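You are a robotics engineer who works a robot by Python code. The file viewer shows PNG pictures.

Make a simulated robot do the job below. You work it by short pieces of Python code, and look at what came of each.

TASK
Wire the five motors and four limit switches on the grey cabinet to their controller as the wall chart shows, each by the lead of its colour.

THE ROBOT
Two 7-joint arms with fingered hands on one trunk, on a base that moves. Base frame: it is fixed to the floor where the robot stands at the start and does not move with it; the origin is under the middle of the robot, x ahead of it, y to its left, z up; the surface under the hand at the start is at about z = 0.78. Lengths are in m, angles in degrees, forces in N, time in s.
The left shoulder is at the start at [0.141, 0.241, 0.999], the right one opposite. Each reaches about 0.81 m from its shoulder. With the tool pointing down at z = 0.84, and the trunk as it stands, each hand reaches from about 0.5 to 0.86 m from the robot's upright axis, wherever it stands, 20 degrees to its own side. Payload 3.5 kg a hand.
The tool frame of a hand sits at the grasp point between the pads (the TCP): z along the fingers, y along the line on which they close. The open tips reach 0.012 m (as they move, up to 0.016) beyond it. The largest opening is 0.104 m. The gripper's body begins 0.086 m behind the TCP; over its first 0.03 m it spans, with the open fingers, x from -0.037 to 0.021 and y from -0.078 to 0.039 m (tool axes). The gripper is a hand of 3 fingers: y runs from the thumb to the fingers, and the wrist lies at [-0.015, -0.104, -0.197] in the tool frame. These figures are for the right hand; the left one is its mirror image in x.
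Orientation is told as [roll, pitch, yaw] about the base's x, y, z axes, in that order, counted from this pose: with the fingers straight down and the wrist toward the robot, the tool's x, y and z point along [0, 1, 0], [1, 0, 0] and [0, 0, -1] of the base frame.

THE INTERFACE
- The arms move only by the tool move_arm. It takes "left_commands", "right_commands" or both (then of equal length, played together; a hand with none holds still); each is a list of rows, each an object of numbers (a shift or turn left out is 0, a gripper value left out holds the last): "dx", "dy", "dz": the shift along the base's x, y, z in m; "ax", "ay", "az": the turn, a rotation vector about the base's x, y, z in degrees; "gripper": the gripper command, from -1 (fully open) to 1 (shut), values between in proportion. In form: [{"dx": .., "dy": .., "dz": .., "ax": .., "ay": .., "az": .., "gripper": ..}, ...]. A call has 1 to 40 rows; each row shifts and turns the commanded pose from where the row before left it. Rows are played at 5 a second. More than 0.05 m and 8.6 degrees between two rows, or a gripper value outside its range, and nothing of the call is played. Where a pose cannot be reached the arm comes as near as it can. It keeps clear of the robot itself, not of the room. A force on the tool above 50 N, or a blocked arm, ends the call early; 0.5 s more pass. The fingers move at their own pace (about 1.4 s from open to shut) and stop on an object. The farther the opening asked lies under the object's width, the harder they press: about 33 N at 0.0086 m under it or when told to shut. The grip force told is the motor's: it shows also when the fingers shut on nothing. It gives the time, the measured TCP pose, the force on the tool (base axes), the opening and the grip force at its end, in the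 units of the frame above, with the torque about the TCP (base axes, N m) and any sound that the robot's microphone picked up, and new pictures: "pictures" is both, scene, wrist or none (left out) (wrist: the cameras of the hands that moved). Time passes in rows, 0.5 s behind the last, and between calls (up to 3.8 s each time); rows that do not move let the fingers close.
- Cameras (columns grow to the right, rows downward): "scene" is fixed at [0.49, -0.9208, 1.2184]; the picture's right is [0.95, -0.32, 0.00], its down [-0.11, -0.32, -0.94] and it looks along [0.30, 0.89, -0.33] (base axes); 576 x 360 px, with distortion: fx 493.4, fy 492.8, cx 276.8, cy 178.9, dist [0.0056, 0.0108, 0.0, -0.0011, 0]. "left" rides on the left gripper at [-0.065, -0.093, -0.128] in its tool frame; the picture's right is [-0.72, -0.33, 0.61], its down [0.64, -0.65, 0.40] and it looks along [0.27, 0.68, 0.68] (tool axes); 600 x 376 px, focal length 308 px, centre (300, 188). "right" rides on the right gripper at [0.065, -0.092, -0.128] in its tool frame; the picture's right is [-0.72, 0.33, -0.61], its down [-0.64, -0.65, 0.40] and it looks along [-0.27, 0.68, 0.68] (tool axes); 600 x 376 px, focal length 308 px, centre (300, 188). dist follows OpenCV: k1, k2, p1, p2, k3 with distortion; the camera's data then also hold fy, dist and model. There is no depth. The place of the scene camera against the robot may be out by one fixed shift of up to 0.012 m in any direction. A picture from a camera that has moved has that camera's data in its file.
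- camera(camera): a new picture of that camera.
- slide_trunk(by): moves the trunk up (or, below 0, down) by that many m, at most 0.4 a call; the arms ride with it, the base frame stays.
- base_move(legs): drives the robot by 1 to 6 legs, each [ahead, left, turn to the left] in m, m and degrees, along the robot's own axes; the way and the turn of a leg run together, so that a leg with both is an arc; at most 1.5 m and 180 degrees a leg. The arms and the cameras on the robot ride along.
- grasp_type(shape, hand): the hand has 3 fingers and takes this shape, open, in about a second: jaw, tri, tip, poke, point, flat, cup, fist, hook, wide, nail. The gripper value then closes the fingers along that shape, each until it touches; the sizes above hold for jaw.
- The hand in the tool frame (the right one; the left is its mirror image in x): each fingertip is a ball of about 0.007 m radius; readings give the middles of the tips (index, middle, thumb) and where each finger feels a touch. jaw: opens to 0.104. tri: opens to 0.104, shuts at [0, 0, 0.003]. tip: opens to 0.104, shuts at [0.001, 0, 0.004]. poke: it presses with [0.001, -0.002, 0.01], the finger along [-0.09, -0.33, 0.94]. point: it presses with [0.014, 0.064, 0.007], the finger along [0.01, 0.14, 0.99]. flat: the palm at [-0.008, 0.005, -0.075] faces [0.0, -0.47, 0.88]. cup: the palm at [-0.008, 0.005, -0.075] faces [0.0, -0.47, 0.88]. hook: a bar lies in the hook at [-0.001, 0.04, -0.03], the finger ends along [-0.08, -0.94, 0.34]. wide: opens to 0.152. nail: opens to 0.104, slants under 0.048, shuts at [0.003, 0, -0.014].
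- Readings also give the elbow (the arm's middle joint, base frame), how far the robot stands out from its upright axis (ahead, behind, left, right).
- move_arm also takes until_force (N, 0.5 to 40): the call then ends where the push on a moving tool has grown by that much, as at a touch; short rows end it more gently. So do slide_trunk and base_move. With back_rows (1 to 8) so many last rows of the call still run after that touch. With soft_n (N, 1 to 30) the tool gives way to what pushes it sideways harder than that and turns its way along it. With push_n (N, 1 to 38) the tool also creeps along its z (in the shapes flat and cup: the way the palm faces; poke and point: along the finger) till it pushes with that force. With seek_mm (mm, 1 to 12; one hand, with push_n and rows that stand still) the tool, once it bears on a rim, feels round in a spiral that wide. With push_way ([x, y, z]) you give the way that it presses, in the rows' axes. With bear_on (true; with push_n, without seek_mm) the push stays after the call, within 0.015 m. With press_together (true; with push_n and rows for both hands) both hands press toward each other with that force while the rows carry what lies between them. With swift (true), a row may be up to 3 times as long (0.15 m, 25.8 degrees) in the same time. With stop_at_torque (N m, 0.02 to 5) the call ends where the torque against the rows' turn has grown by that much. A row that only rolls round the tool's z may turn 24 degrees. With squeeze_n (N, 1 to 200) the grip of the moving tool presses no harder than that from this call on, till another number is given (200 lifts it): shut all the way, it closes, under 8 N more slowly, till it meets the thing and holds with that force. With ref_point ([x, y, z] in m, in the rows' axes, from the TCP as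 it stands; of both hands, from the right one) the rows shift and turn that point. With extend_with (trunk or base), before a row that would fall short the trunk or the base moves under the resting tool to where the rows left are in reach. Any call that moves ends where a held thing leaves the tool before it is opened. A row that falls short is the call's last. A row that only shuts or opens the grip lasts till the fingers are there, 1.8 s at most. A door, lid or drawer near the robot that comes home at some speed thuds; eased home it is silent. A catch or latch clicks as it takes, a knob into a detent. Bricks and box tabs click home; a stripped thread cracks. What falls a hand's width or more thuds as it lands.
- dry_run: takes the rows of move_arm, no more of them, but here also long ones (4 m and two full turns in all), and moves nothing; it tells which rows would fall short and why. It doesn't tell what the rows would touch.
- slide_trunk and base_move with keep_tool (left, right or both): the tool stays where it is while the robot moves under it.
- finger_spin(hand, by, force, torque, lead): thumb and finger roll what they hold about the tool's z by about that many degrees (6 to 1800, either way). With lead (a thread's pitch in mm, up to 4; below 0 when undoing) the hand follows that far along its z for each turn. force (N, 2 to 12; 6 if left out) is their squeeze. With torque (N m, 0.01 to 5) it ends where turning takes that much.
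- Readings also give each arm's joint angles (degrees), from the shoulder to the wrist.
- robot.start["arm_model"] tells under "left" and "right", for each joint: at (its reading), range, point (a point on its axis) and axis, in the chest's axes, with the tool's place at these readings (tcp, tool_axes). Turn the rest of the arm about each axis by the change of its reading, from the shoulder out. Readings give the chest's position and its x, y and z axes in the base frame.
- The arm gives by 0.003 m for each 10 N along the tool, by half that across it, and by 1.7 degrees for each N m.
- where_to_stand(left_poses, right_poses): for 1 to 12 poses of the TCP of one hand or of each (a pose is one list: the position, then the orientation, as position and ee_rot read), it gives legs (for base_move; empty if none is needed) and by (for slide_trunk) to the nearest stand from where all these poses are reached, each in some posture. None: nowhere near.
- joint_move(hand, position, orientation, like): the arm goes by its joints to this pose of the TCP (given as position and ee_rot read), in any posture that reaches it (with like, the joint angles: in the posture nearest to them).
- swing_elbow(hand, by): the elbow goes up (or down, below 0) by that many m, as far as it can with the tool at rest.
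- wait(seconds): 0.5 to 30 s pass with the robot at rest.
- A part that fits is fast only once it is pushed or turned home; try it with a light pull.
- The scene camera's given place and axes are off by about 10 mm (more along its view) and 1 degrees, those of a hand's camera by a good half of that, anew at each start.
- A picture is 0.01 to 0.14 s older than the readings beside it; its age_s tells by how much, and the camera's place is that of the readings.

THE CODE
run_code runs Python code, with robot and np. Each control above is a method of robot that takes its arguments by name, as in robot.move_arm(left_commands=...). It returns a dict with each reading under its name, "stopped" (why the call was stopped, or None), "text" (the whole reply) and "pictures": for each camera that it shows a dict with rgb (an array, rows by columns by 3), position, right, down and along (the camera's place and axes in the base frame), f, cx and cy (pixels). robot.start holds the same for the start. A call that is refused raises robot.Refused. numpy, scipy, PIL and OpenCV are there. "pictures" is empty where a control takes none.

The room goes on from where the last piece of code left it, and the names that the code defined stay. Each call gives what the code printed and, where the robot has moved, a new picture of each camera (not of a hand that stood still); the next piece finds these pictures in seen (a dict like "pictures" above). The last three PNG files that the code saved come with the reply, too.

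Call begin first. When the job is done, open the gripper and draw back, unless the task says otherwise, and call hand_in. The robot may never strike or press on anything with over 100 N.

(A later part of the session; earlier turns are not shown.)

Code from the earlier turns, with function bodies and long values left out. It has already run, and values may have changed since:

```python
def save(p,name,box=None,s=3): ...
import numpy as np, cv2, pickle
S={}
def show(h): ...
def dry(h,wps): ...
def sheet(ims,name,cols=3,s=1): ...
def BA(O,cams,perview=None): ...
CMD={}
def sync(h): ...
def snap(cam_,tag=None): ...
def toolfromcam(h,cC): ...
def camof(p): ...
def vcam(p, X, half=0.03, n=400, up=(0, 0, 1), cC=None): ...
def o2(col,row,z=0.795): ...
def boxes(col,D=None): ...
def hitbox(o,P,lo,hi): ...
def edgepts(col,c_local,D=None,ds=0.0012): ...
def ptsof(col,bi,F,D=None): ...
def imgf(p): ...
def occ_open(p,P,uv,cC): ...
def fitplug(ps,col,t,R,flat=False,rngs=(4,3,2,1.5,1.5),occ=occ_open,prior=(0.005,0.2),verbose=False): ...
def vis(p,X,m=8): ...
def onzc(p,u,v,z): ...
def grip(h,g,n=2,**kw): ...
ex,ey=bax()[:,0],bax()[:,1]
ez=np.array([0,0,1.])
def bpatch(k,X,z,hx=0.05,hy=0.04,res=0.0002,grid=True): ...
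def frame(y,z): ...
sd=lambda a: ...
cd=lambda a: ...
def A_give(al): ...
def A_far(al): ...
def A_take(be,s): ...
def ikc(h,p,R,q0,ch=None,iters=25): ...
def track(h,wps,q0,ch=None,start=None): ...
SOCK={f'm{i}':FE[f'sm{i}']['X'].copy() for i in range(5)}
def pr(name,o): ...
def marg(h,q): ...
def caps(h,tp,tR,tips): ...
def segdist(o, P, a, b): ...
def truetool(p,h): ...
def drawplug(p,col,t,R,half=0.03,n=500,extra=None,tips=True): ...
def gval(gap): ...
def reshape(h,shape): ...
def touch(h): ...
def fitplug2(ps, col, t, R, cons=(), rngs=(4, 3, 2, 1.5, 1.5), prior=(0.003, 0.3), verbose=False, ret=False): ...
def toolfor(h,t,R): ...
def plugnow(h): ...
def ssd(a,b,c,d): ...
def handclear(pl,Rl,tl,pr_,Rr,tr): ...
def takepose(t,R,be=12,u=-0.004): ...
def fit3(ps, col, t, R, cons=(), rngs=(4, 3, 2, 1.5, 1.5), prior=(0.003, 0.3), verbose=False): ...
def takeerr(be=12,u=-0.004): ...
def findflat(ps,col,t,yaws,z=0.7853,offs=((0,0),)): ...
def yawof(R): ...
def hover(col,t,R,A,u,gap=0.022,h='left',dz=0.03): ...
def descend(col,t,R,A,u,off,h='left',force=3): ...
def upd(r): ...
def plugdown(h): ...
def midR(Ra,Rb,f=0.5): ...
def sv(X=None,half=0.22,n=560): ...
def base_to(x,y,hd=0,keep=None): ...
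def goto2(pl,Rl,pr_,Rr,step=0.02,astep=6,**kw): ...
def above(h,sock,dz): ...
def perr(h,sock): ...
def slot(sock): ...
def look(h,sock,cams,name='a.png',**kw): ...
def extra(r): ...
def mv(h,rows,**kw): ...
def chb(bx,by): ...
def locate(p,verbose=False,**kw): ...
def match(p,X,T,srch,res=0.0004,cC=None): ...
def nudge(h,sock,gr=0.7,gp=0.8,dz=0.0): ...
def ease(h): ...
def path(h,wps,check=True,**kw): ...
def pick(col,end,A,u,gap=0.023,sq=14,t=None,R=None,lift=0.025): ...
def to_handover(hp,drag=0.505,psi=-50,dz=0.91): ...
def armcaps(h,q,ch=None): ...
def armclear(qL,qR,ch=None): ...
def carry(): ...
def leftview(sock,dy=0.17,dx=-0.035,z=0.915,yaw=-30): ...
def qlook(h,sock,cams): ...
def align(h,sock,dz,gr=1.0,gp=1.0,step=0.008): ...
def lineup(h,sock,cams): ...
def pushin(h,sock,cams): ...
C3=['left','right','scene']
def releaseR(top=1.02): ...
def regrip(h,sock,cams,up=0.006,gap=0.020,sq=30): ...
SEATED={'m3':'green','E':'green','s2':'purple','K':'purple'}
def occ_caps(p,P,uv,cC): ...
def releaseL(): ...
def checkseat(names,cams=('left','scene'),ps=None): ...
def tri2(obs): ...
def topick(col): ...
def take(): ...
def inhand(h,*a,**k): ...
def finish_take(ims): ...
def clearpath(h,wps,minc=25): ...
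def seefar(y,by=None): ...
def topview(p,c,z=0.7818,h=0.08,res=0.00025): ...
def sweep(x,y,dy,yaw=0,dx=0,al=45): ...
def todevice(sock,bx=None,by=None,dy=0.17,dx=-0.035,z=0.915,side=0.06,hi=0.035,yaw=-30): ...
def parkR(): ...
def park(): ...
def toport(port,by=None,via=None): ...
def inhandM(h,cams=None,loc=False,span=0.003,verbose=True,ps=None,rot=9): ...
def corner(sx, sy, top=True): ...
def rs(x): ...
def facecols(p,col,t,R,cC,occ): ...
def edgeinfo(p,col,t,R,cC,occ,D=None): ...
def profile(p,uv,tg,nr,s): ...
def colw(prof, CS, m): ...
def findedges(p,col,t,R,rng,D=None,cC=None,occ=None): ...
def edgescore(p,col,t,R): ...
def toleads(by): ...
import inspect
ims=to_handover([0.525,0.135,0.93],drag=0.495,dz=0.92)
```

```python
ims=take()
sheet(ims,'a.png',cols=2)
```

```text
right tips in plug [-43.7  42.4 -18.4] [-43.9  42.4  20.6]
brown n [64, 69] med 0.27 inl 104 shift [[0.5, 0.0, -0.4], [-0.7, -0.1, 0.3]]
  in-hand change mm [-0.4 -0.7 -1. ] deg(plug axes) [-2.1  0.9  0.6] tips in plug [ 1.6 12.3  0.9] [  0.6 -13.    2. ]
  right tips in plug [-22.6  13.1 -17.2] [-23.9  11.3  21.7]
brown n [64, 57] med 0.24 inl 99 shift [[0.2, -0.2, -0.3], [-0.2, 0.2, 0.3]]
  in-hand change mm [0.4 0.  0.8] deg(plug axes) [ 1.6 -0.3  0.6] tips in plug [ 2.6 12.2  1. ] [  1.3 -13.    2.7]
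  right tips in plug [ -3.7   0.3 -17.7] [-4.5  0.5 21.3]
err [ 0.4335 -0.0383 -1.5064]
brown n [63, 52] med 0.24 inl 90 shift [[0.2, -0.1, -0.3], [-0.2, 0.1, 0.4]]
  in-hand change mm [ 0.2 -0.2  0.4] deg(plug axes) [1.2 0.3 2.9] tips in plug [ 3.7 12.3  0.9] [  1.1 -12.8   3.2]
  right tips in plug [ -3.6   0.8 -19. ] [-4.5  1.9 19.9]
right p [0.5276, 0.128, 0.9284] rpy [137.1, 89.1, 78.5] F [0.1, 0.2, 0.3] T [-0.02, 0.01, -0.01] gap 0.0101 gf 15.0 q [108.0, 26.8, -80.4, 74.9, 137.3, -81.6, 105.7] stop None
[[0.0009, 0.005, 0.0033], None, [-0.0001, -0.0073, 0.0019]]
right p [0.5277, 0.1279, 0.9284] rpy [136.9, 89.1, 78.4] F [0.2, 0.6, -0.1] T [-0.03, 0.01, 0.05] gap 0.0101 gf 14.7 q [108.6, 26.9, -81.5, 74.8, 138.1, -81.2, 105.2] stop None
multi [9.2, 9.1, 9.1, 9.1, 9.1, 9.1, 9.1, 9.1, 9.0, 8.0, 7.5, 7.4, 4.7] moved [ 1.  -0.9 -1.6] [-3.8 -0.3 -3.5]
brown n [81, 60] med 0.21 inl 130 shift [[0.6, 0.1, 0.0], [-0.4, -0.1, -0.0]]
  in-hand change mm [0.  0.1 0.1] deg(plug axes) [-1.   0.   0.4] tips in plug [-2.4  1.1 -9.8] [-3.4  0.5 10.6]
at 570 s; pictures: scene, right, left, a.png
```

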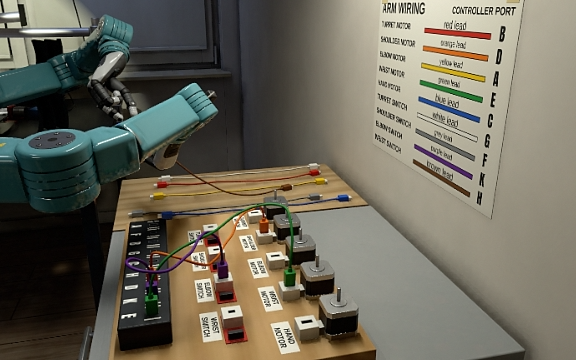

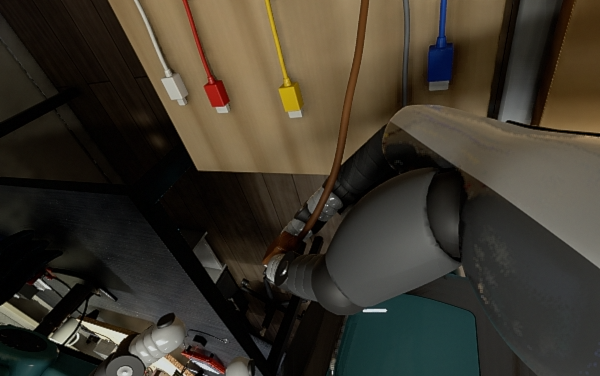

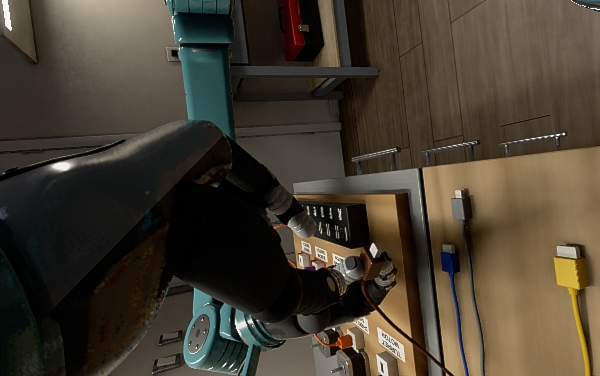

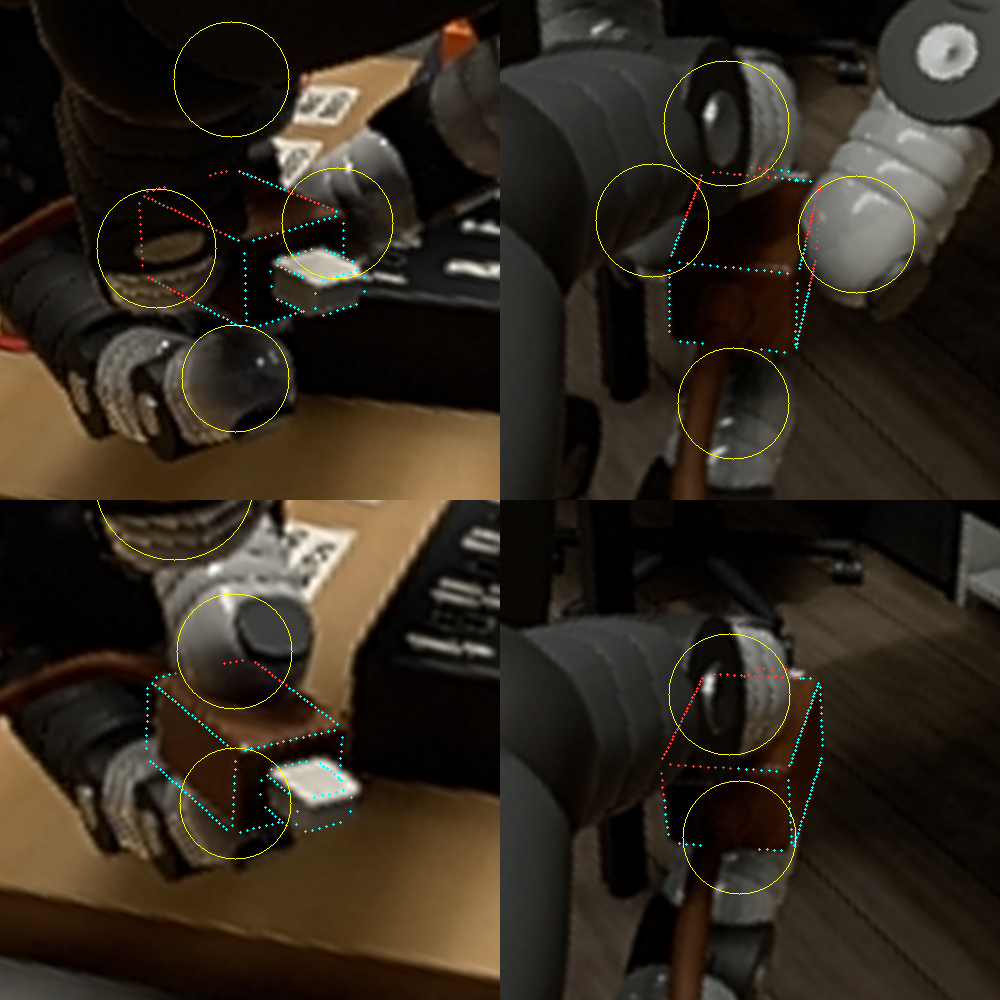

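```python
p=seefar(0.12)
```

```text
arm clearance (54, 0, 3)
base [0.0656, 0.0899, -0.2] None
  arm clearance (71, 9, 14)
left p [0.7569, 0.1516, 0.8641] rpy [45.1, 0.1, -90.2] F [0.6, -0.2, -0.2] T [0.01, 0.01, 0.01] gap 0.0243 gf 0.0 q [109.8, 36.9, -86.8, 97.7, 72.1, -39.9, -36.8] stop None
right p [0.5274, 0.1255, 0.9277] rpy [137.1, 89.1, 78.5] F [0.5, 0.7, -0.6] T [-0.04, 0.01, -0.01] gap 0.0095 gf 14.7 q [108.9, 32.4, -82.8, 98.7, 135.9, -66.9, 117.3] stop None
at 578 s; pictures: scene, left, b.png
```

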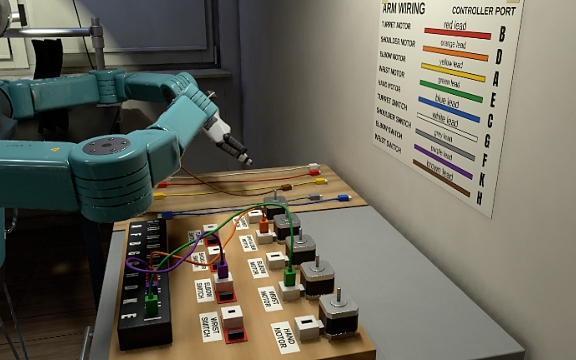

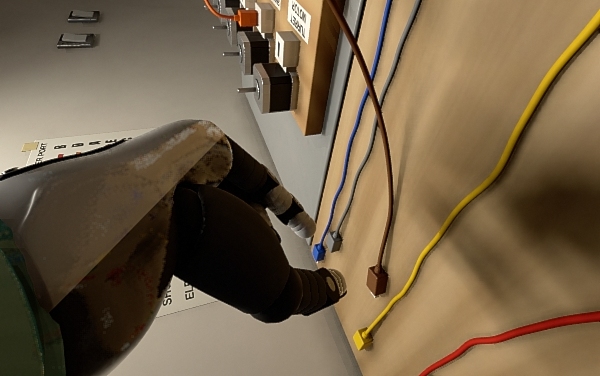

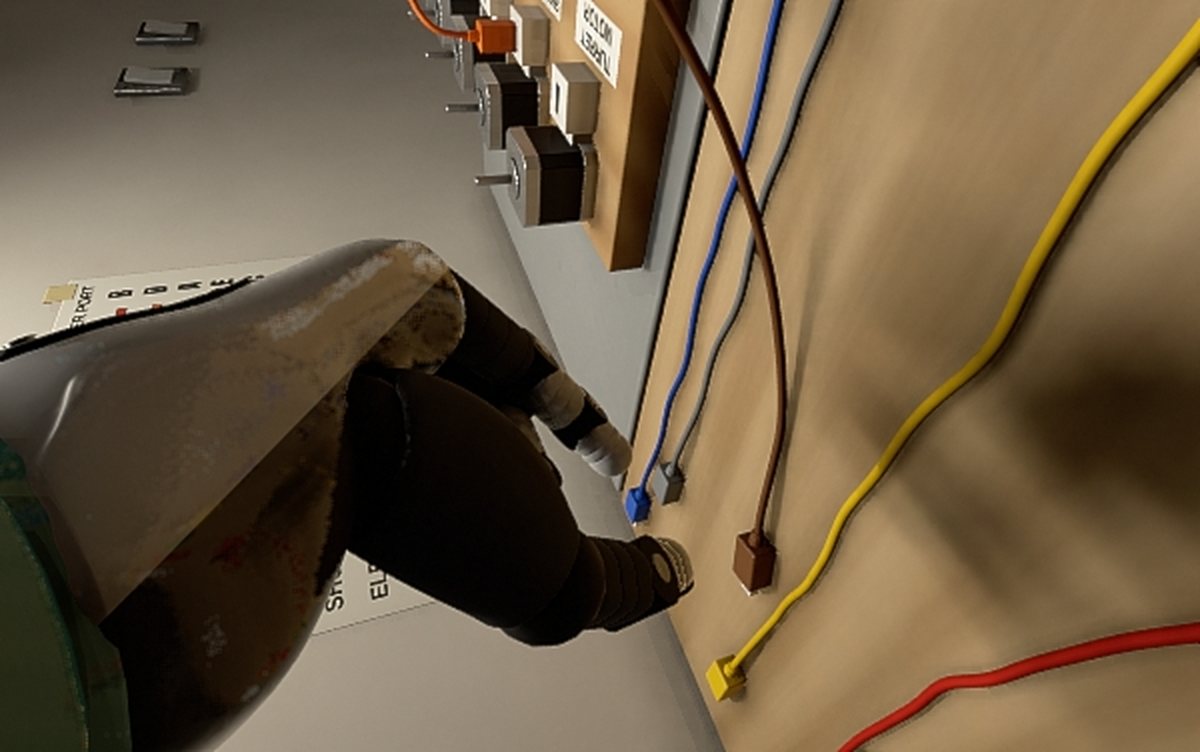

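```python
t,R=findflat([p],'brown',onzc(p,377,280,0.7865),(-10,5,20))
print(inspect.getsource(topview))
o=topview(p,t)
print(type(o))
```

```text
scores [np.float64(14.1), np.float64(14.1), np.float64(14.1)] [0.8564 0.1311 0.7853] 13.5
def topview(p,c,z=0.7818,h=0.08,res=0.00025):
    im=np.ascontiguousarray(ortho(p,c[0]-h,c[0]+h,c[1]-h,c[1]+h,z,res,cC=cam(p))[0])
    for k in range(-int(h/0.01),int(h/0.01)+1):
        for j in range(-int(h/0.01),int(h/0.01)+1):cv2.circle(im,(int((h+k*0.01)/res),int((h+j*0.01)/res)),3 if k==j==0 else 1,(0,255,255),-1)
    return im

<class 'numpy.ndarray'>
at 578 s; pictures: none, as the robot has not moved
```

```python
sheet([o,drawplug(p,'brown',t,R,0.04)],'a.png',cols=2)
```

```text
at 578 s; pictures: a.png
```

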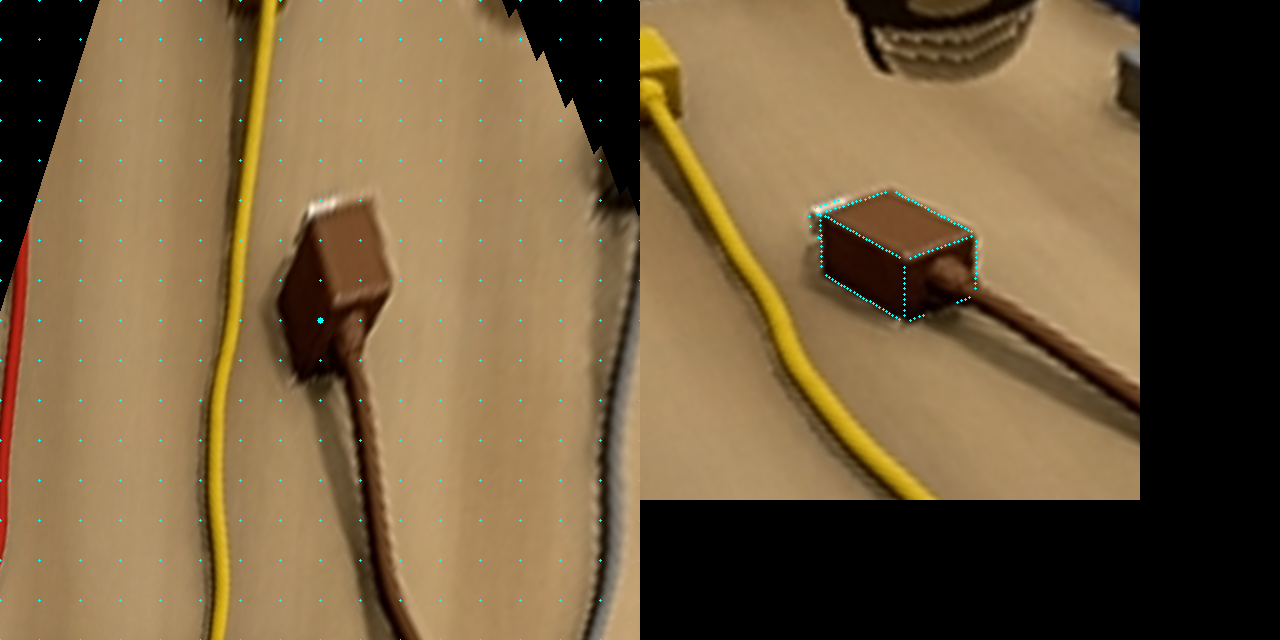

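```python
path('left',[(t+[-0.03,0,0.06],R@A_far(50))])
ims=pick('brown','f',A_far(50),-0.005,gap=0.020,sq=20,t=t,R=R)
sheet(ims,'a.png',cols=3)
```

```text
brown n [96] med 0.65
flat-prev [0.8 1.4 0. ] yaw 13.1 free-flat [-0.3  0.1  0.1] true-cmd [ 1.2  1.6 -1. ]
left p [0.8488, 0.1297, 0.7906] rpy [50.1, -0.2, -76.6] F [-0.4, 0.0, 2.7] T [0.01, -0.03, -0.02] gap 0.0177 gf 0.1 q [101.0, 20.9, -88.8, 74.5, 45.8, -34.0, -19.6] stop None
[[-0.0029, 0.0193, 0.0129], None, [-0.0034, -0.0206, 0.0129]]
tips z [np.float64(0.788), np.float64(0.7877)]
left p [0.8488, 0.1299, 0.7909] rpy [50.1, -0.3, -76.6] F [0.2, 0.1, 3.3] T [-0.03, -0.04, -0.01] gap 0.0076 gf 20.0 q [100.9, 21.0, -88.7, 74.5, 45.8, -34.0, -19.5] stop None
left p [0.8488, 0.1299, 0.8163] rpy [50.2, -0.2, -76.7] F [0.4, -0.5, 0.3] T [0.0, -0.03, 0.01] gap 0.0069 gf 9.3 q [103.6, 21.3, -88.1, 75.4, 49.4, -36.1, -21.4] stop None
[[-0.0008, 0.0067, 0.0044], None, [0.0001, -0.0072, 0.003]]
brown n [40] med 0.16 inl 37 shift [[0.0, 0.0, -0.0]]
  in-hand change mm [-1.7 -0.9 -4.2] deg(plug axes) [ 3.2 -3.6  6.8] tips in plug [ -2.6 -11.8   0.4] [-0.6 12.1  1.2]
at 587 s; pictures: scene, left, a.png
```

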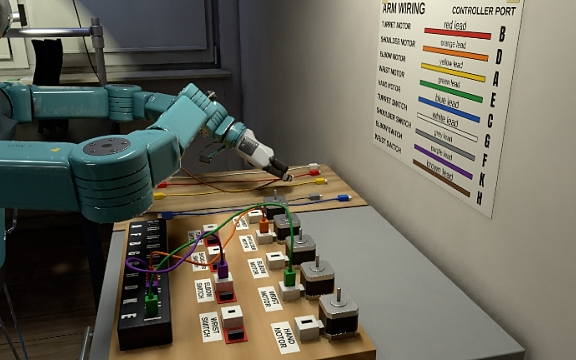

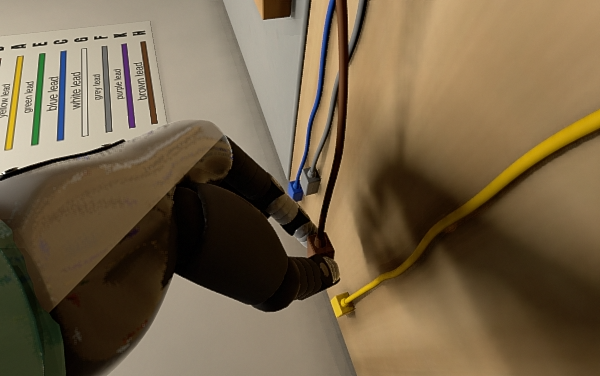

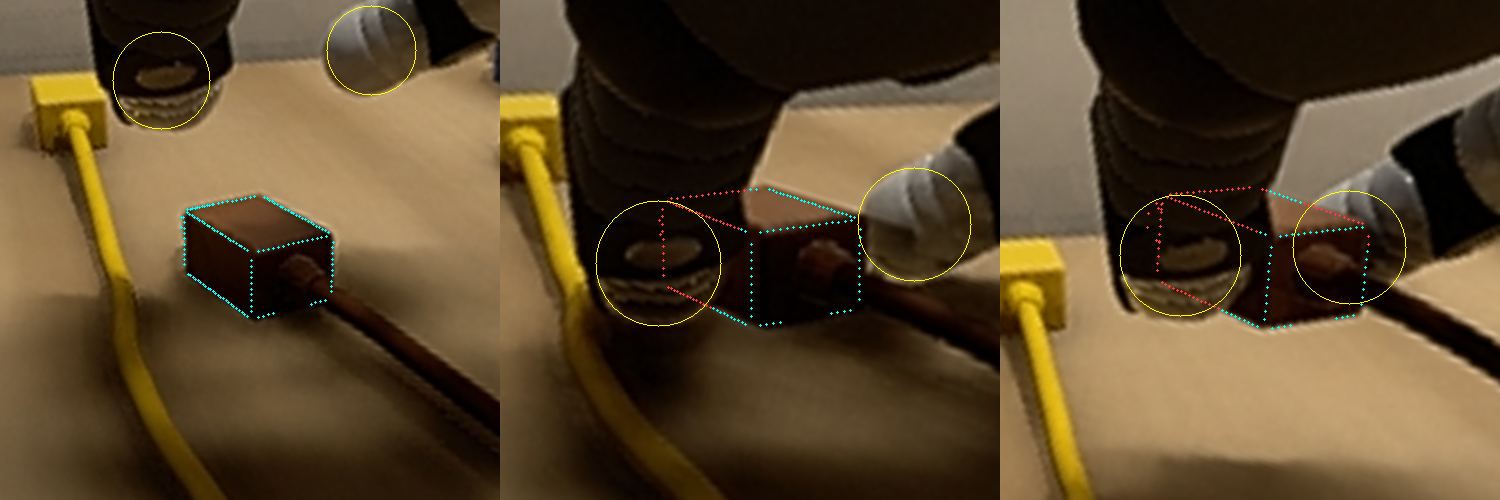

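```python
i0=carry()
upd(robot.swing_elbow(hand='right',by=0.12))
ims=inhand('right',['left','right'],loc=True)+inhandM('left',['left','right'],loc=True)
sheet(ims,'a.png',cols=2);sheet(i0,'b.png',cols=3)
show('left');show('right')
```

```text
(51, 9, 9)
(158, 2, 2)
(172, 2, 8)
(127, 0, 8)
left p [0.6269, 0.1858, 0.9488] rpy [-43.6, -6.8, -25.8] F [0.6, -0.6, 1.0] T [0.01, -0.01, -0.01] gap 0.0069 gf 9.3 q [100.7, 56.2, -64.2, 109.6, 105.5, -50.5, 36.7] stop None
right p [0.6275, 0.0041, 0.9606] rpy [12.6, -0.2, 82.9] F [0.0, -0.9, 0.3] T [0.01, 0.01, 0.02] gap 0.0093 gf 14.5 q [110.6, 26.8, -59.8, 77.0, 112.2, -92.2, -21.9] stop None
locate left 19 med err 0.084 [ 1.  -0.1 -1.5] [-0.02  0.    0.12]
few 0
brown n [73, 63] med 0.23 inl 123 shift [[-0.0, -0.0, -0.0], [1.1, 0.0, 0.1]]
  in-hand change mm [ 0.4 -0.3 -0.2] deg(plug axes) [ 0.6 -0.5  0.2] tips in plug [ -1.2   1.2 -10. ] [-3.5  2.7 11.3]
multi [10.0, 9.7, 9.7, 9.7, 9.7, 9.7, 9.6, 9.6, 8.1, 7.8, 7.8, 7.4, 5.2] moved [0.9 1.6 2.1] [-1.6  1.3 -3.4]
brown n [34, 84] med 0.21 inl 101 shift [[-0.0, -0.0, -0.0], [1.3, 0.0, 0.2]]
  in-hand change mm [0.1 0.1 0.2] deg(plug axes) [-0.3  0.2  0.1] tips in plug [-5.4 -9.5  1.4] [-3.6 13.8  2.3]
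left p [0.6267, 0.1864, 0.9513] rpy [-43.4, -7.0, -26.0] F [0.4, 0.1, 0.0] T [0.02, 0.01, 0.01] gap 0.0083 gf 9.3 q [100.6, 56.2, -63.7, 109.7, 105.3, -50.8, 36.9] stop None
right p [0.627, 0.0049, 0.9595] rpy [12.6, -0.1, 83.0] F [-0.8, 0.4, -0.5] T [0.03, -0.01, 0.02] gap 0.0093 gf 15.0 q [141.1, 28.7, -111.5, 77.0, 150.9, -70.4, -41.1] stop None
at 603 s; pictures: scene, right, left, a.png, b.png
```

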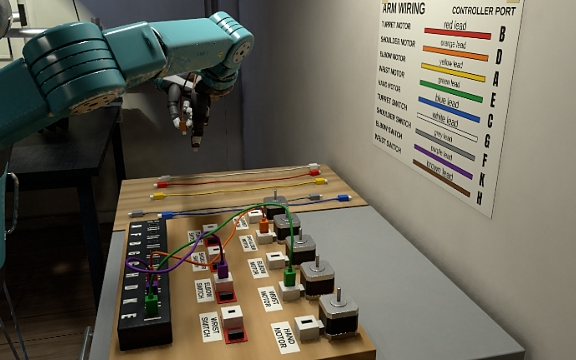

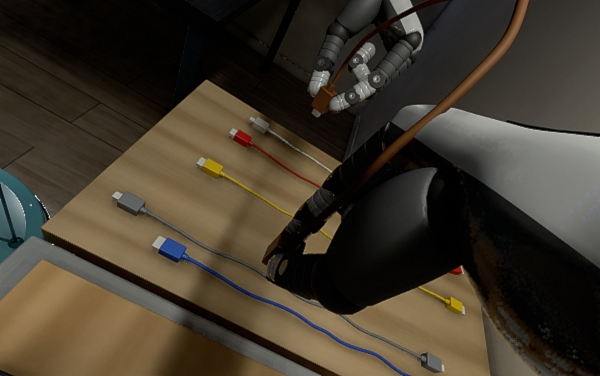

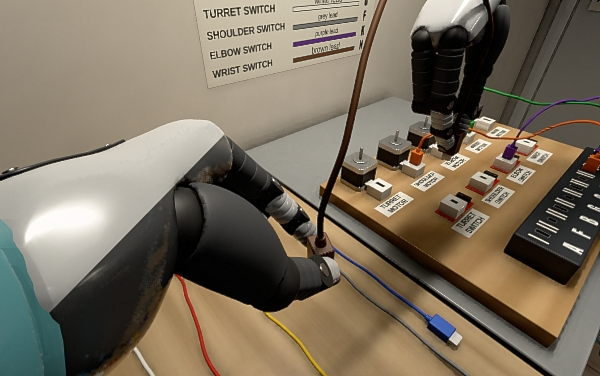

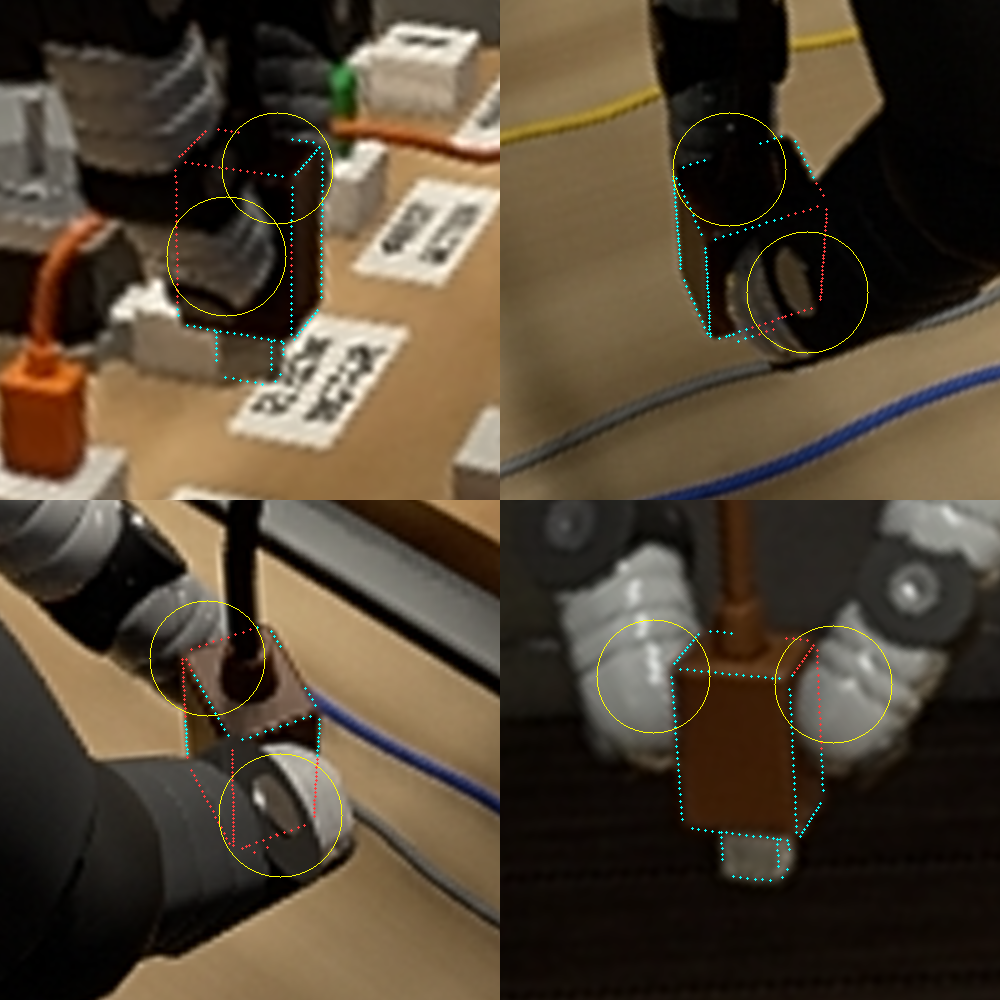

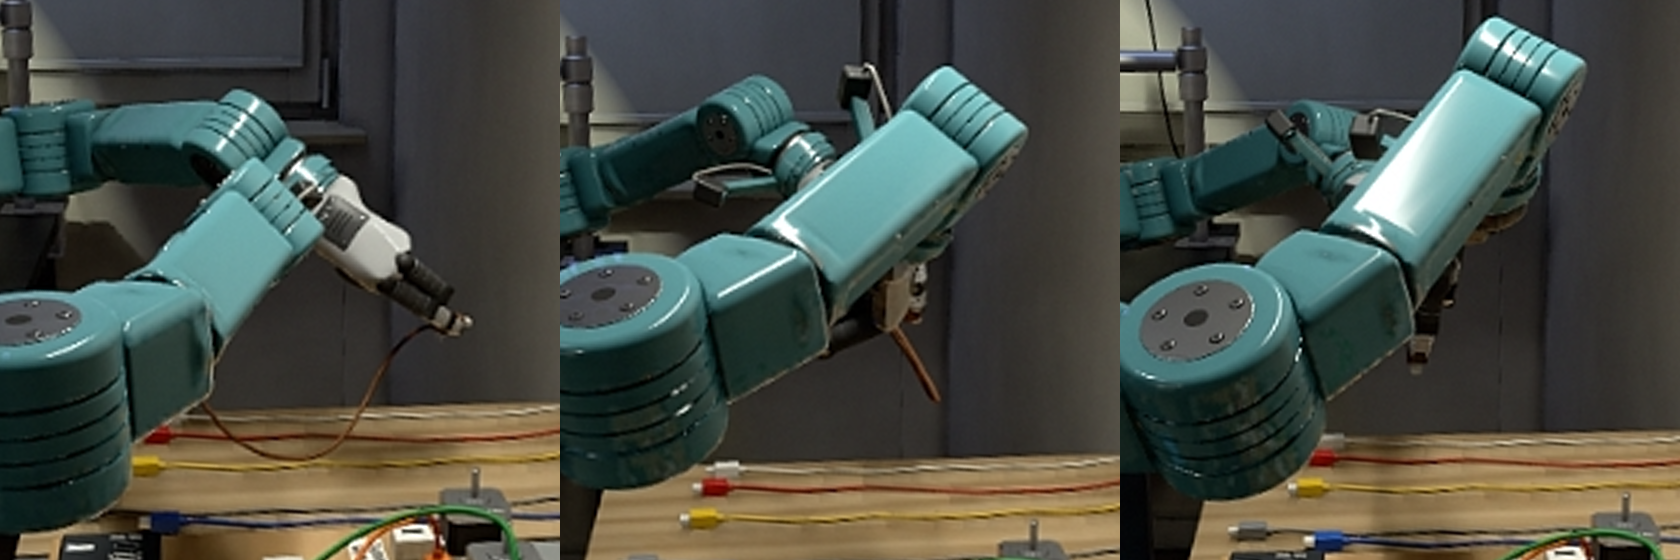

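```python
goto2(CMD['left'][0]+[0,-0.015,0.035],CMD['left'][1],CMD['right'][0]+[0,0,0.035],CMD['right'][1])
X=SOCK['s3'];base_to(0.03,X[1]+0.175);upd(robot.wait(seconds=0.5));show('left');show('right');print(S['right_elbow'])
pl=snap('left');locate(pl);pr=snap('right');psn=snap('scene')
save(pl,'a.png',s=2);save(pr,'b.png',s=2);sheet([sv(np.array([0.6,-0.3,0.9]),0.2,900)],'c.png',cols=1)
```

```text
base [0.029, -0.2112, -0.3] None
left p [0.5884, -0.1327, 0.9844] rpy [-43.7, -6.8, -26.1] F [0.1, 0.1, -0.3] T [0.03, -0.01, 0.0] gap 0.0084 gf 9.1 q [104.5, 52.7, -63.3, 108.2, 104.5, -53.4, 41.4] stop None
right p [0.5891, -0.2982, 0.9945] rpy [12.6, 0.0, 82.6] F [-0.6, -0.7, 0.5] T [0.01, -0.02, 0.03] gap 0.0093 gf 14.9 q [138.8, 28.5, -103.2, 73.0, 146.3, -76.7, -36.9] stop None
[0.4149, -0.5744, 1.1325]
at 607 s; pictures: scene, right, left, a.png, b.png, c.png
```

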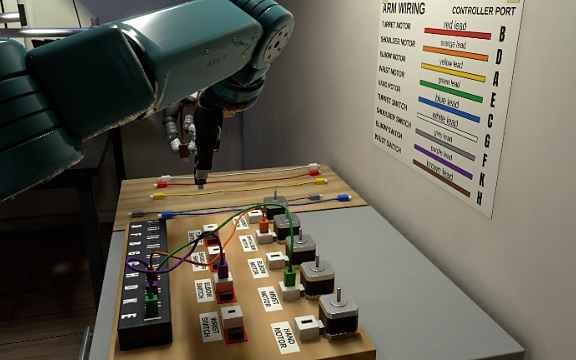

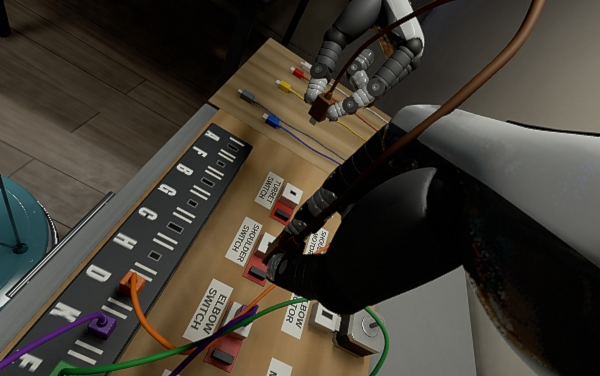

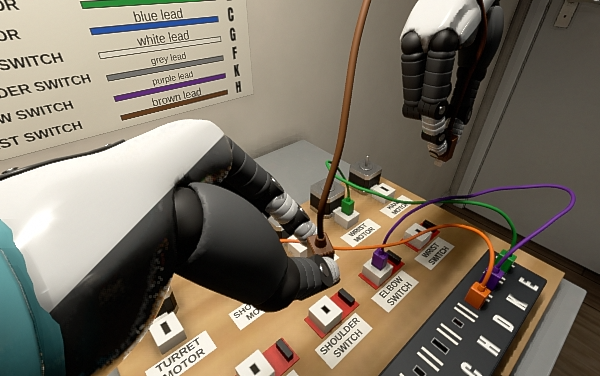

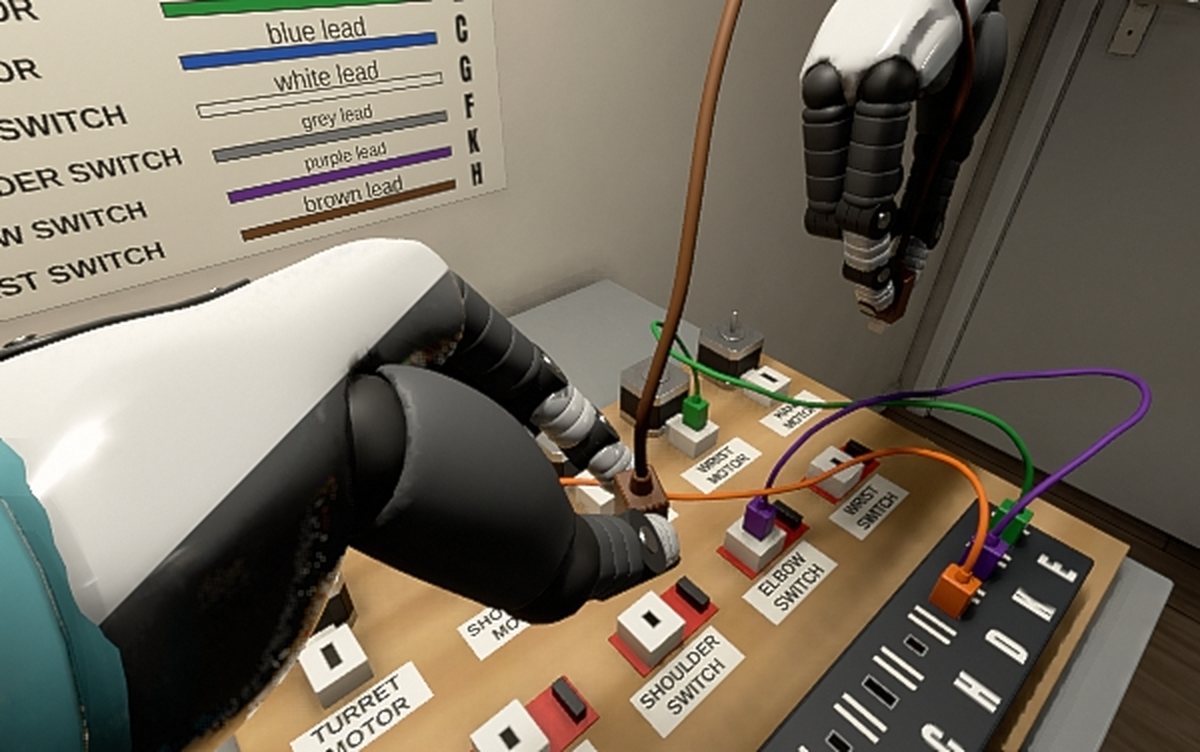

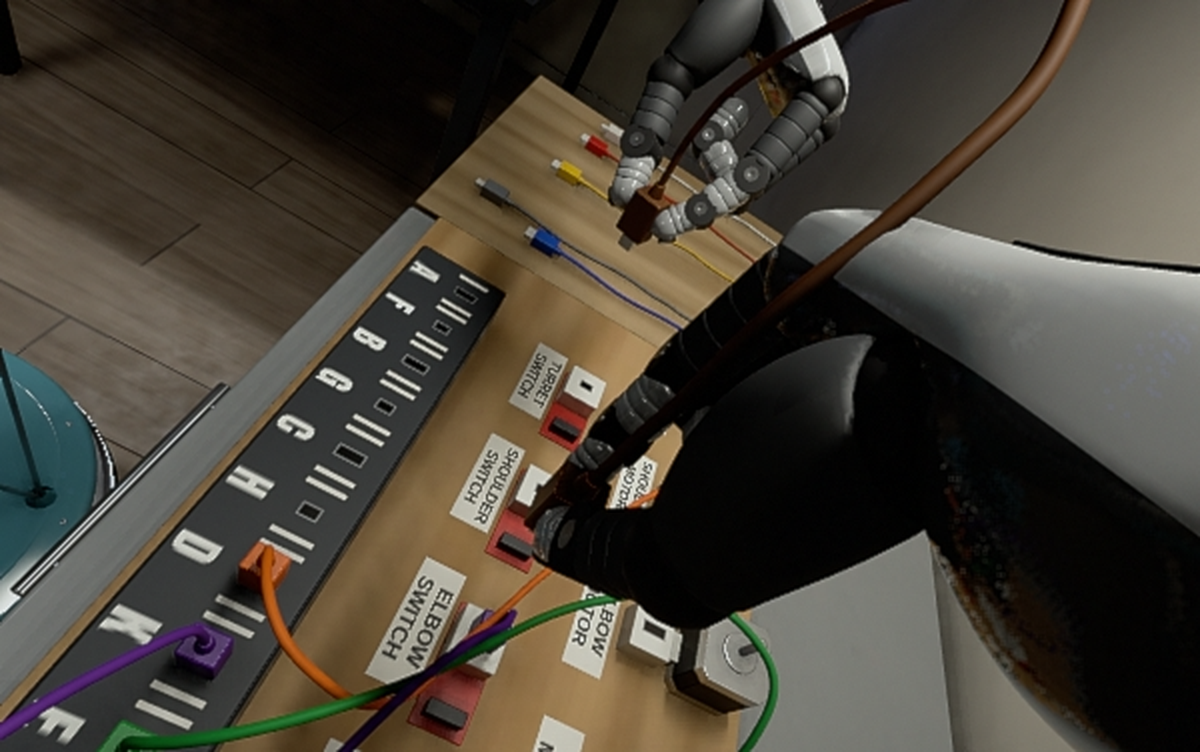

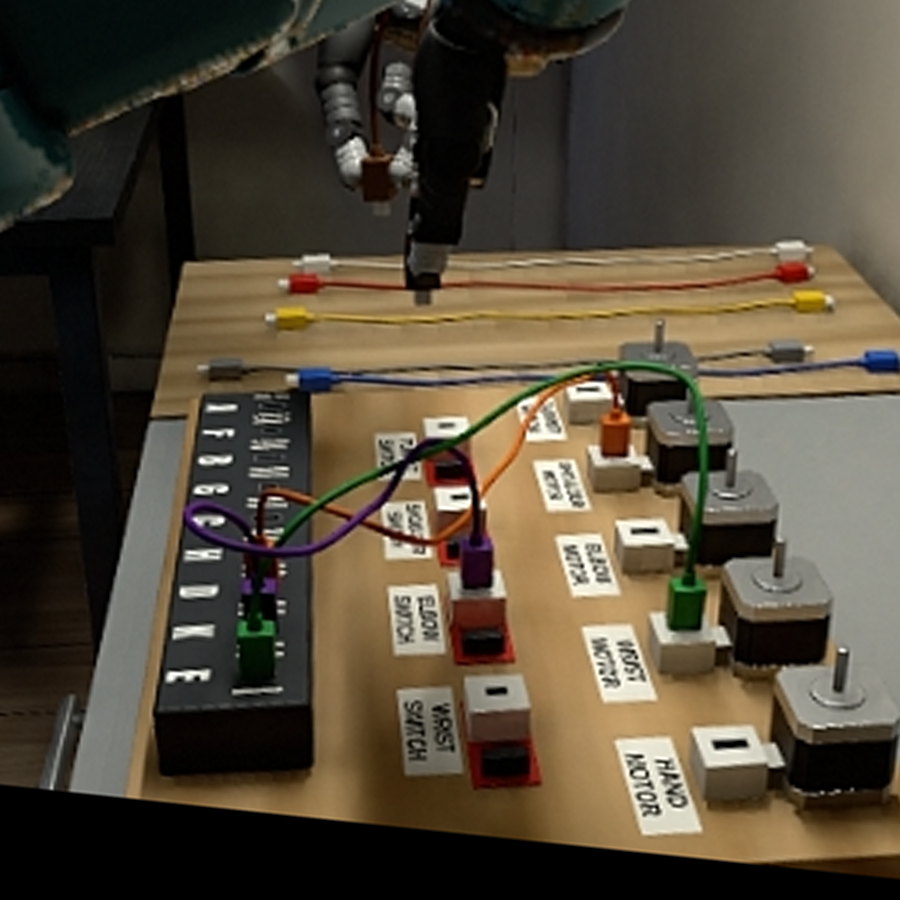

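```python
def todevice2(sock,dy=0.17,dx=-0.05,z=0.92,hi=0.035,yaw=-14,off=(0.008,-0.025)):
    pR,RR=above('right',sock,hi);pL,RL=leftview(sock,dy,dx,z,yaw)
    top=np.array([pR[0]+off[0],pR[1]+off[1],CMD['right'][0][2]]);mid=pR+[off[0],off[1],0.02]
    topL=np.r_[pL[:2],CMD['left'][0][2]]
    for h,w in(('left',[(topL,RL),(pL,RL)]),('right',[(top,RR),(mid,RR),(pR,RR),(pR-[0,0,hi+0.01],RR)])):
        tx=dry(h,w)
        if not tx.startswith('every'):raise RuntimeError(tx)
    goto2(topL,RL,top,RR);ims=[sv(np.array([0.6,-0.3,0.93]),0.2,700)]
    r=goto2(pL+[0,0,0.01],RL,mid,RR,step=0.01,until_force=4)
    if r['stopped']:raise RuntimeError(r['stopped'])
    r=goto2(pL,RL,pR,RR,step=0.008,until_force=4);upd(robot.wait(seconds=0.5));show('left');show('right');print('elbow',S['right_elbow'])
    ims.append(sv(np.array([0.6,-0.3,0.93]),0.2,700));sheet(ims,'b.png',cols=2)
    inhandM('right',C3,loc=True);return look('right',sock,C3)
print(leftview('s3',0.17,-0.05,0.92,-14)[0],above('right','s3',0.035)[0])
```

```text
[ 0.5584 -0.2045  0.92  ] [ 0.6112 -0.3737  0.8798]
at 607 s; pictures: none, as the robot has not moved
```

```python
ims=todevice2('s3')
sheet(ims,'a.png',cols=3)
```

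```text
left p [0.5583, -0.2055, 0.9207] rpy [-42.0, -3.3, -17.0] F [1.0, 0.7, -0.5] T [0.03, -0.03, 0.02] gap 0.0084 gf 9.0 q [104.7, 46.3, -73.5, 122.9, 72.3, -50.4, 79.6] stop None
right p [0.6121, -0.3726, 0.8797] rpy [12.9, -0.4, 83.5] F [0.0, -0.6, -0.7] T [0.0, 0.03, 0.01] gap 0.0086 gf 15.2 q [124.4, 38.8, -101.2, 75.9, 137.7, -74.8, -48.4] stop None
elbow [0.4158, -0.6244, 1.0609]
multi [9.1, 9.1, 9.1, 9.1, 9.0, 9.0, 9.0, 8.9, 8.8, 8.5, 8.1, 6.7, 5.1] moved [-0.5  1.2  1.4] [-0.7  1.1  0.4]
brown n [62, 62, 78] med 0.26 inl 171 shift [[-0.1, -0.0, -0.0], [0.1, 0.0, 0.0], [0.1, 0.0, 0.0]]
  in-hand change mm [ 0. -0. -0.] deg(plug axes) [-0.1  0.1  0.1] tips in plug [-2.4  1.1 -8.8] [-3.5  1.2 12.5]
locate left 15 med err 0.086 [-0.4 -0.6 -0.1] [-0.21  0.1  -0.08]
locate right 25 med err 0.124 [-0.2 -0.1  0.2] [-0.05  0.1  -0.06]
brown n [70, 63, 79] med 0.26 inl 177 shift [[-0.1, -0.0, -0.0], [0.1, 0.0, 0.0], [0.1, 0.0, 0.0]]
  in-hand change mm [-0.  0.  0.] deg(plug axes) [ 0.3 -0.   0. ] tips in plug [-2.5  1.  -8.8] [-3.5  1.3 12.5]
  tongue tip vs s3 (ex,ey,z) mm [ 2.   0.9 33.7] tilt deg [ 1.  -0.4  0.4]
at 615 s; pictures: scene, right, left, b.png, a.png
```

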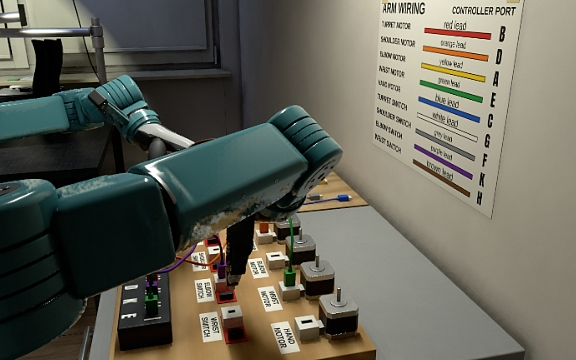

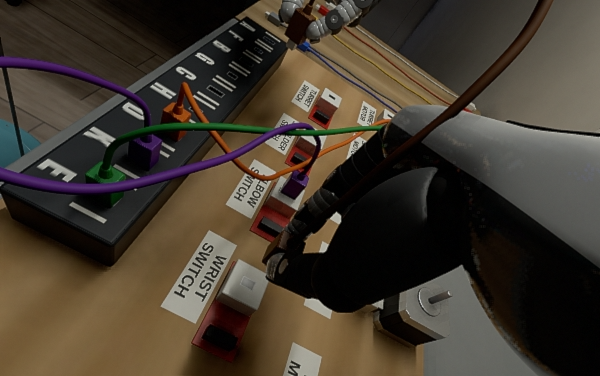

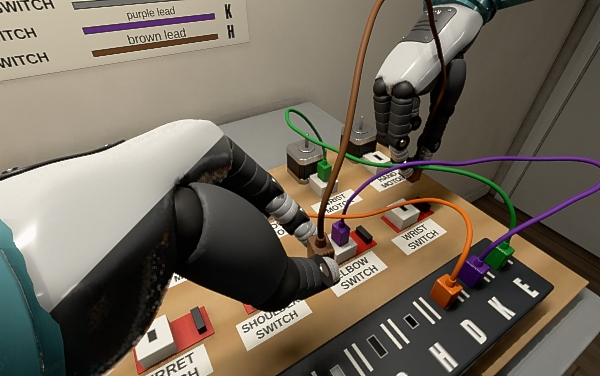

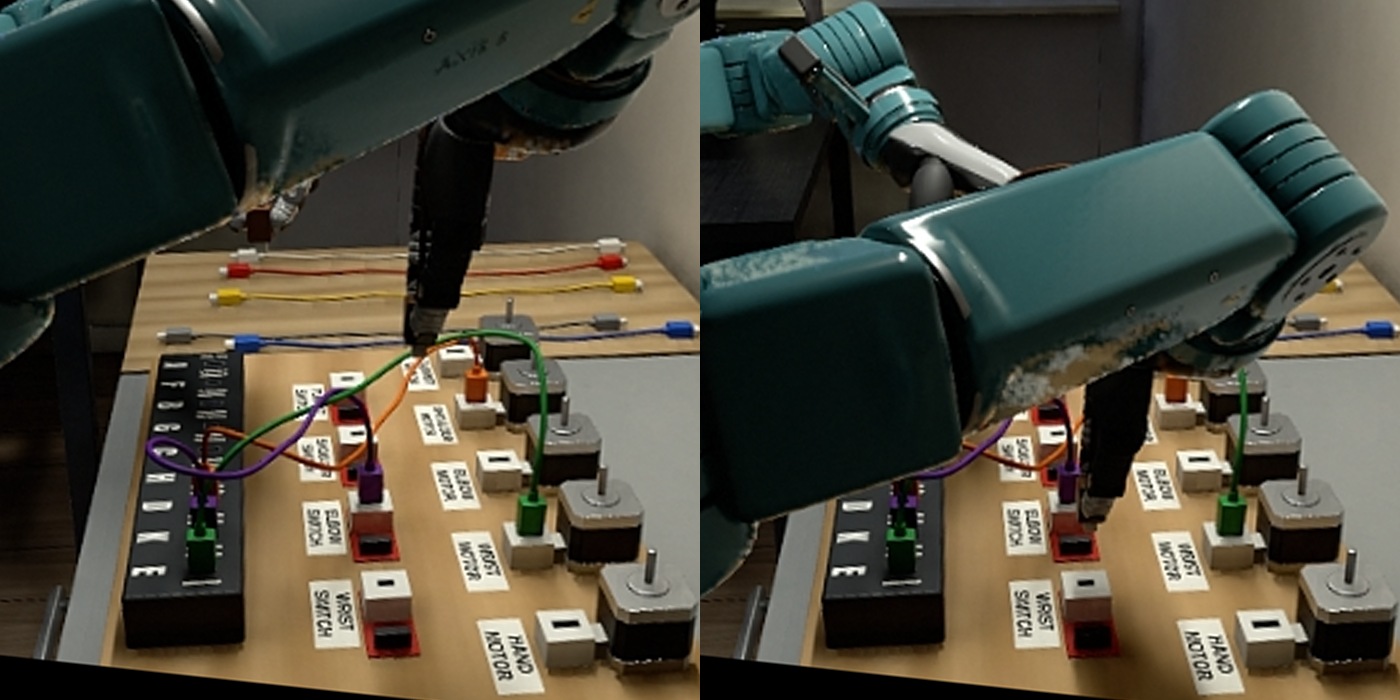

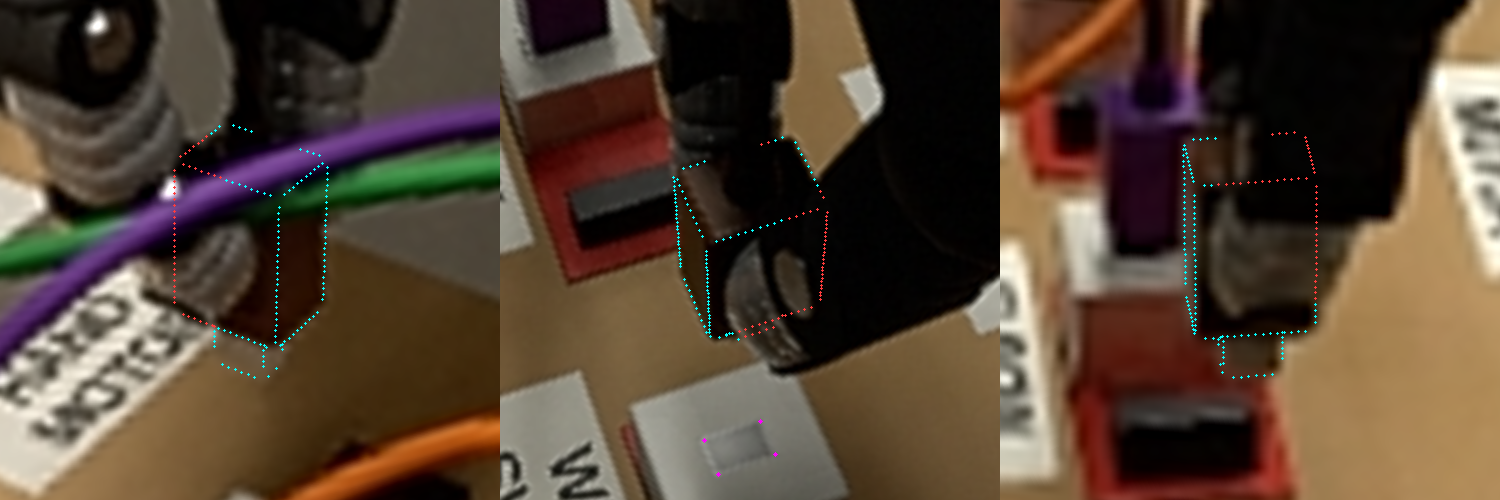

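```python
ims=lineup('right','s3',C3);sheet(ims,'a.png',cols=3);show('right')
```

```text
loc ['left', 'right'] shift 0.0004  tongue tip vs s3 (ex,ey,z) mm [-0.1 -0.   8.6] tilt deg [-1.4  0.8 -0.3]
   loc ['left', 'right'] shift 0.0001  tongue tip vs s3 (ex,ey,z) mm [-0.2  0.4  2.5] tilt deg [-1.2  0.5 -0.2]
right p [0.6099, -0.3736, 0.8497] rpy [13.1, 0.5, 83.2] F [0.5, -0.1, -0.2] T [0.03, 0.01, 0.0] gap 0.0086 gf 15.7 q [122.9, 39.2, -103.7, 77.9, 136.8, -71.3, -49.1] stop None
at 618 s; pictures: scene, right, a.png
```

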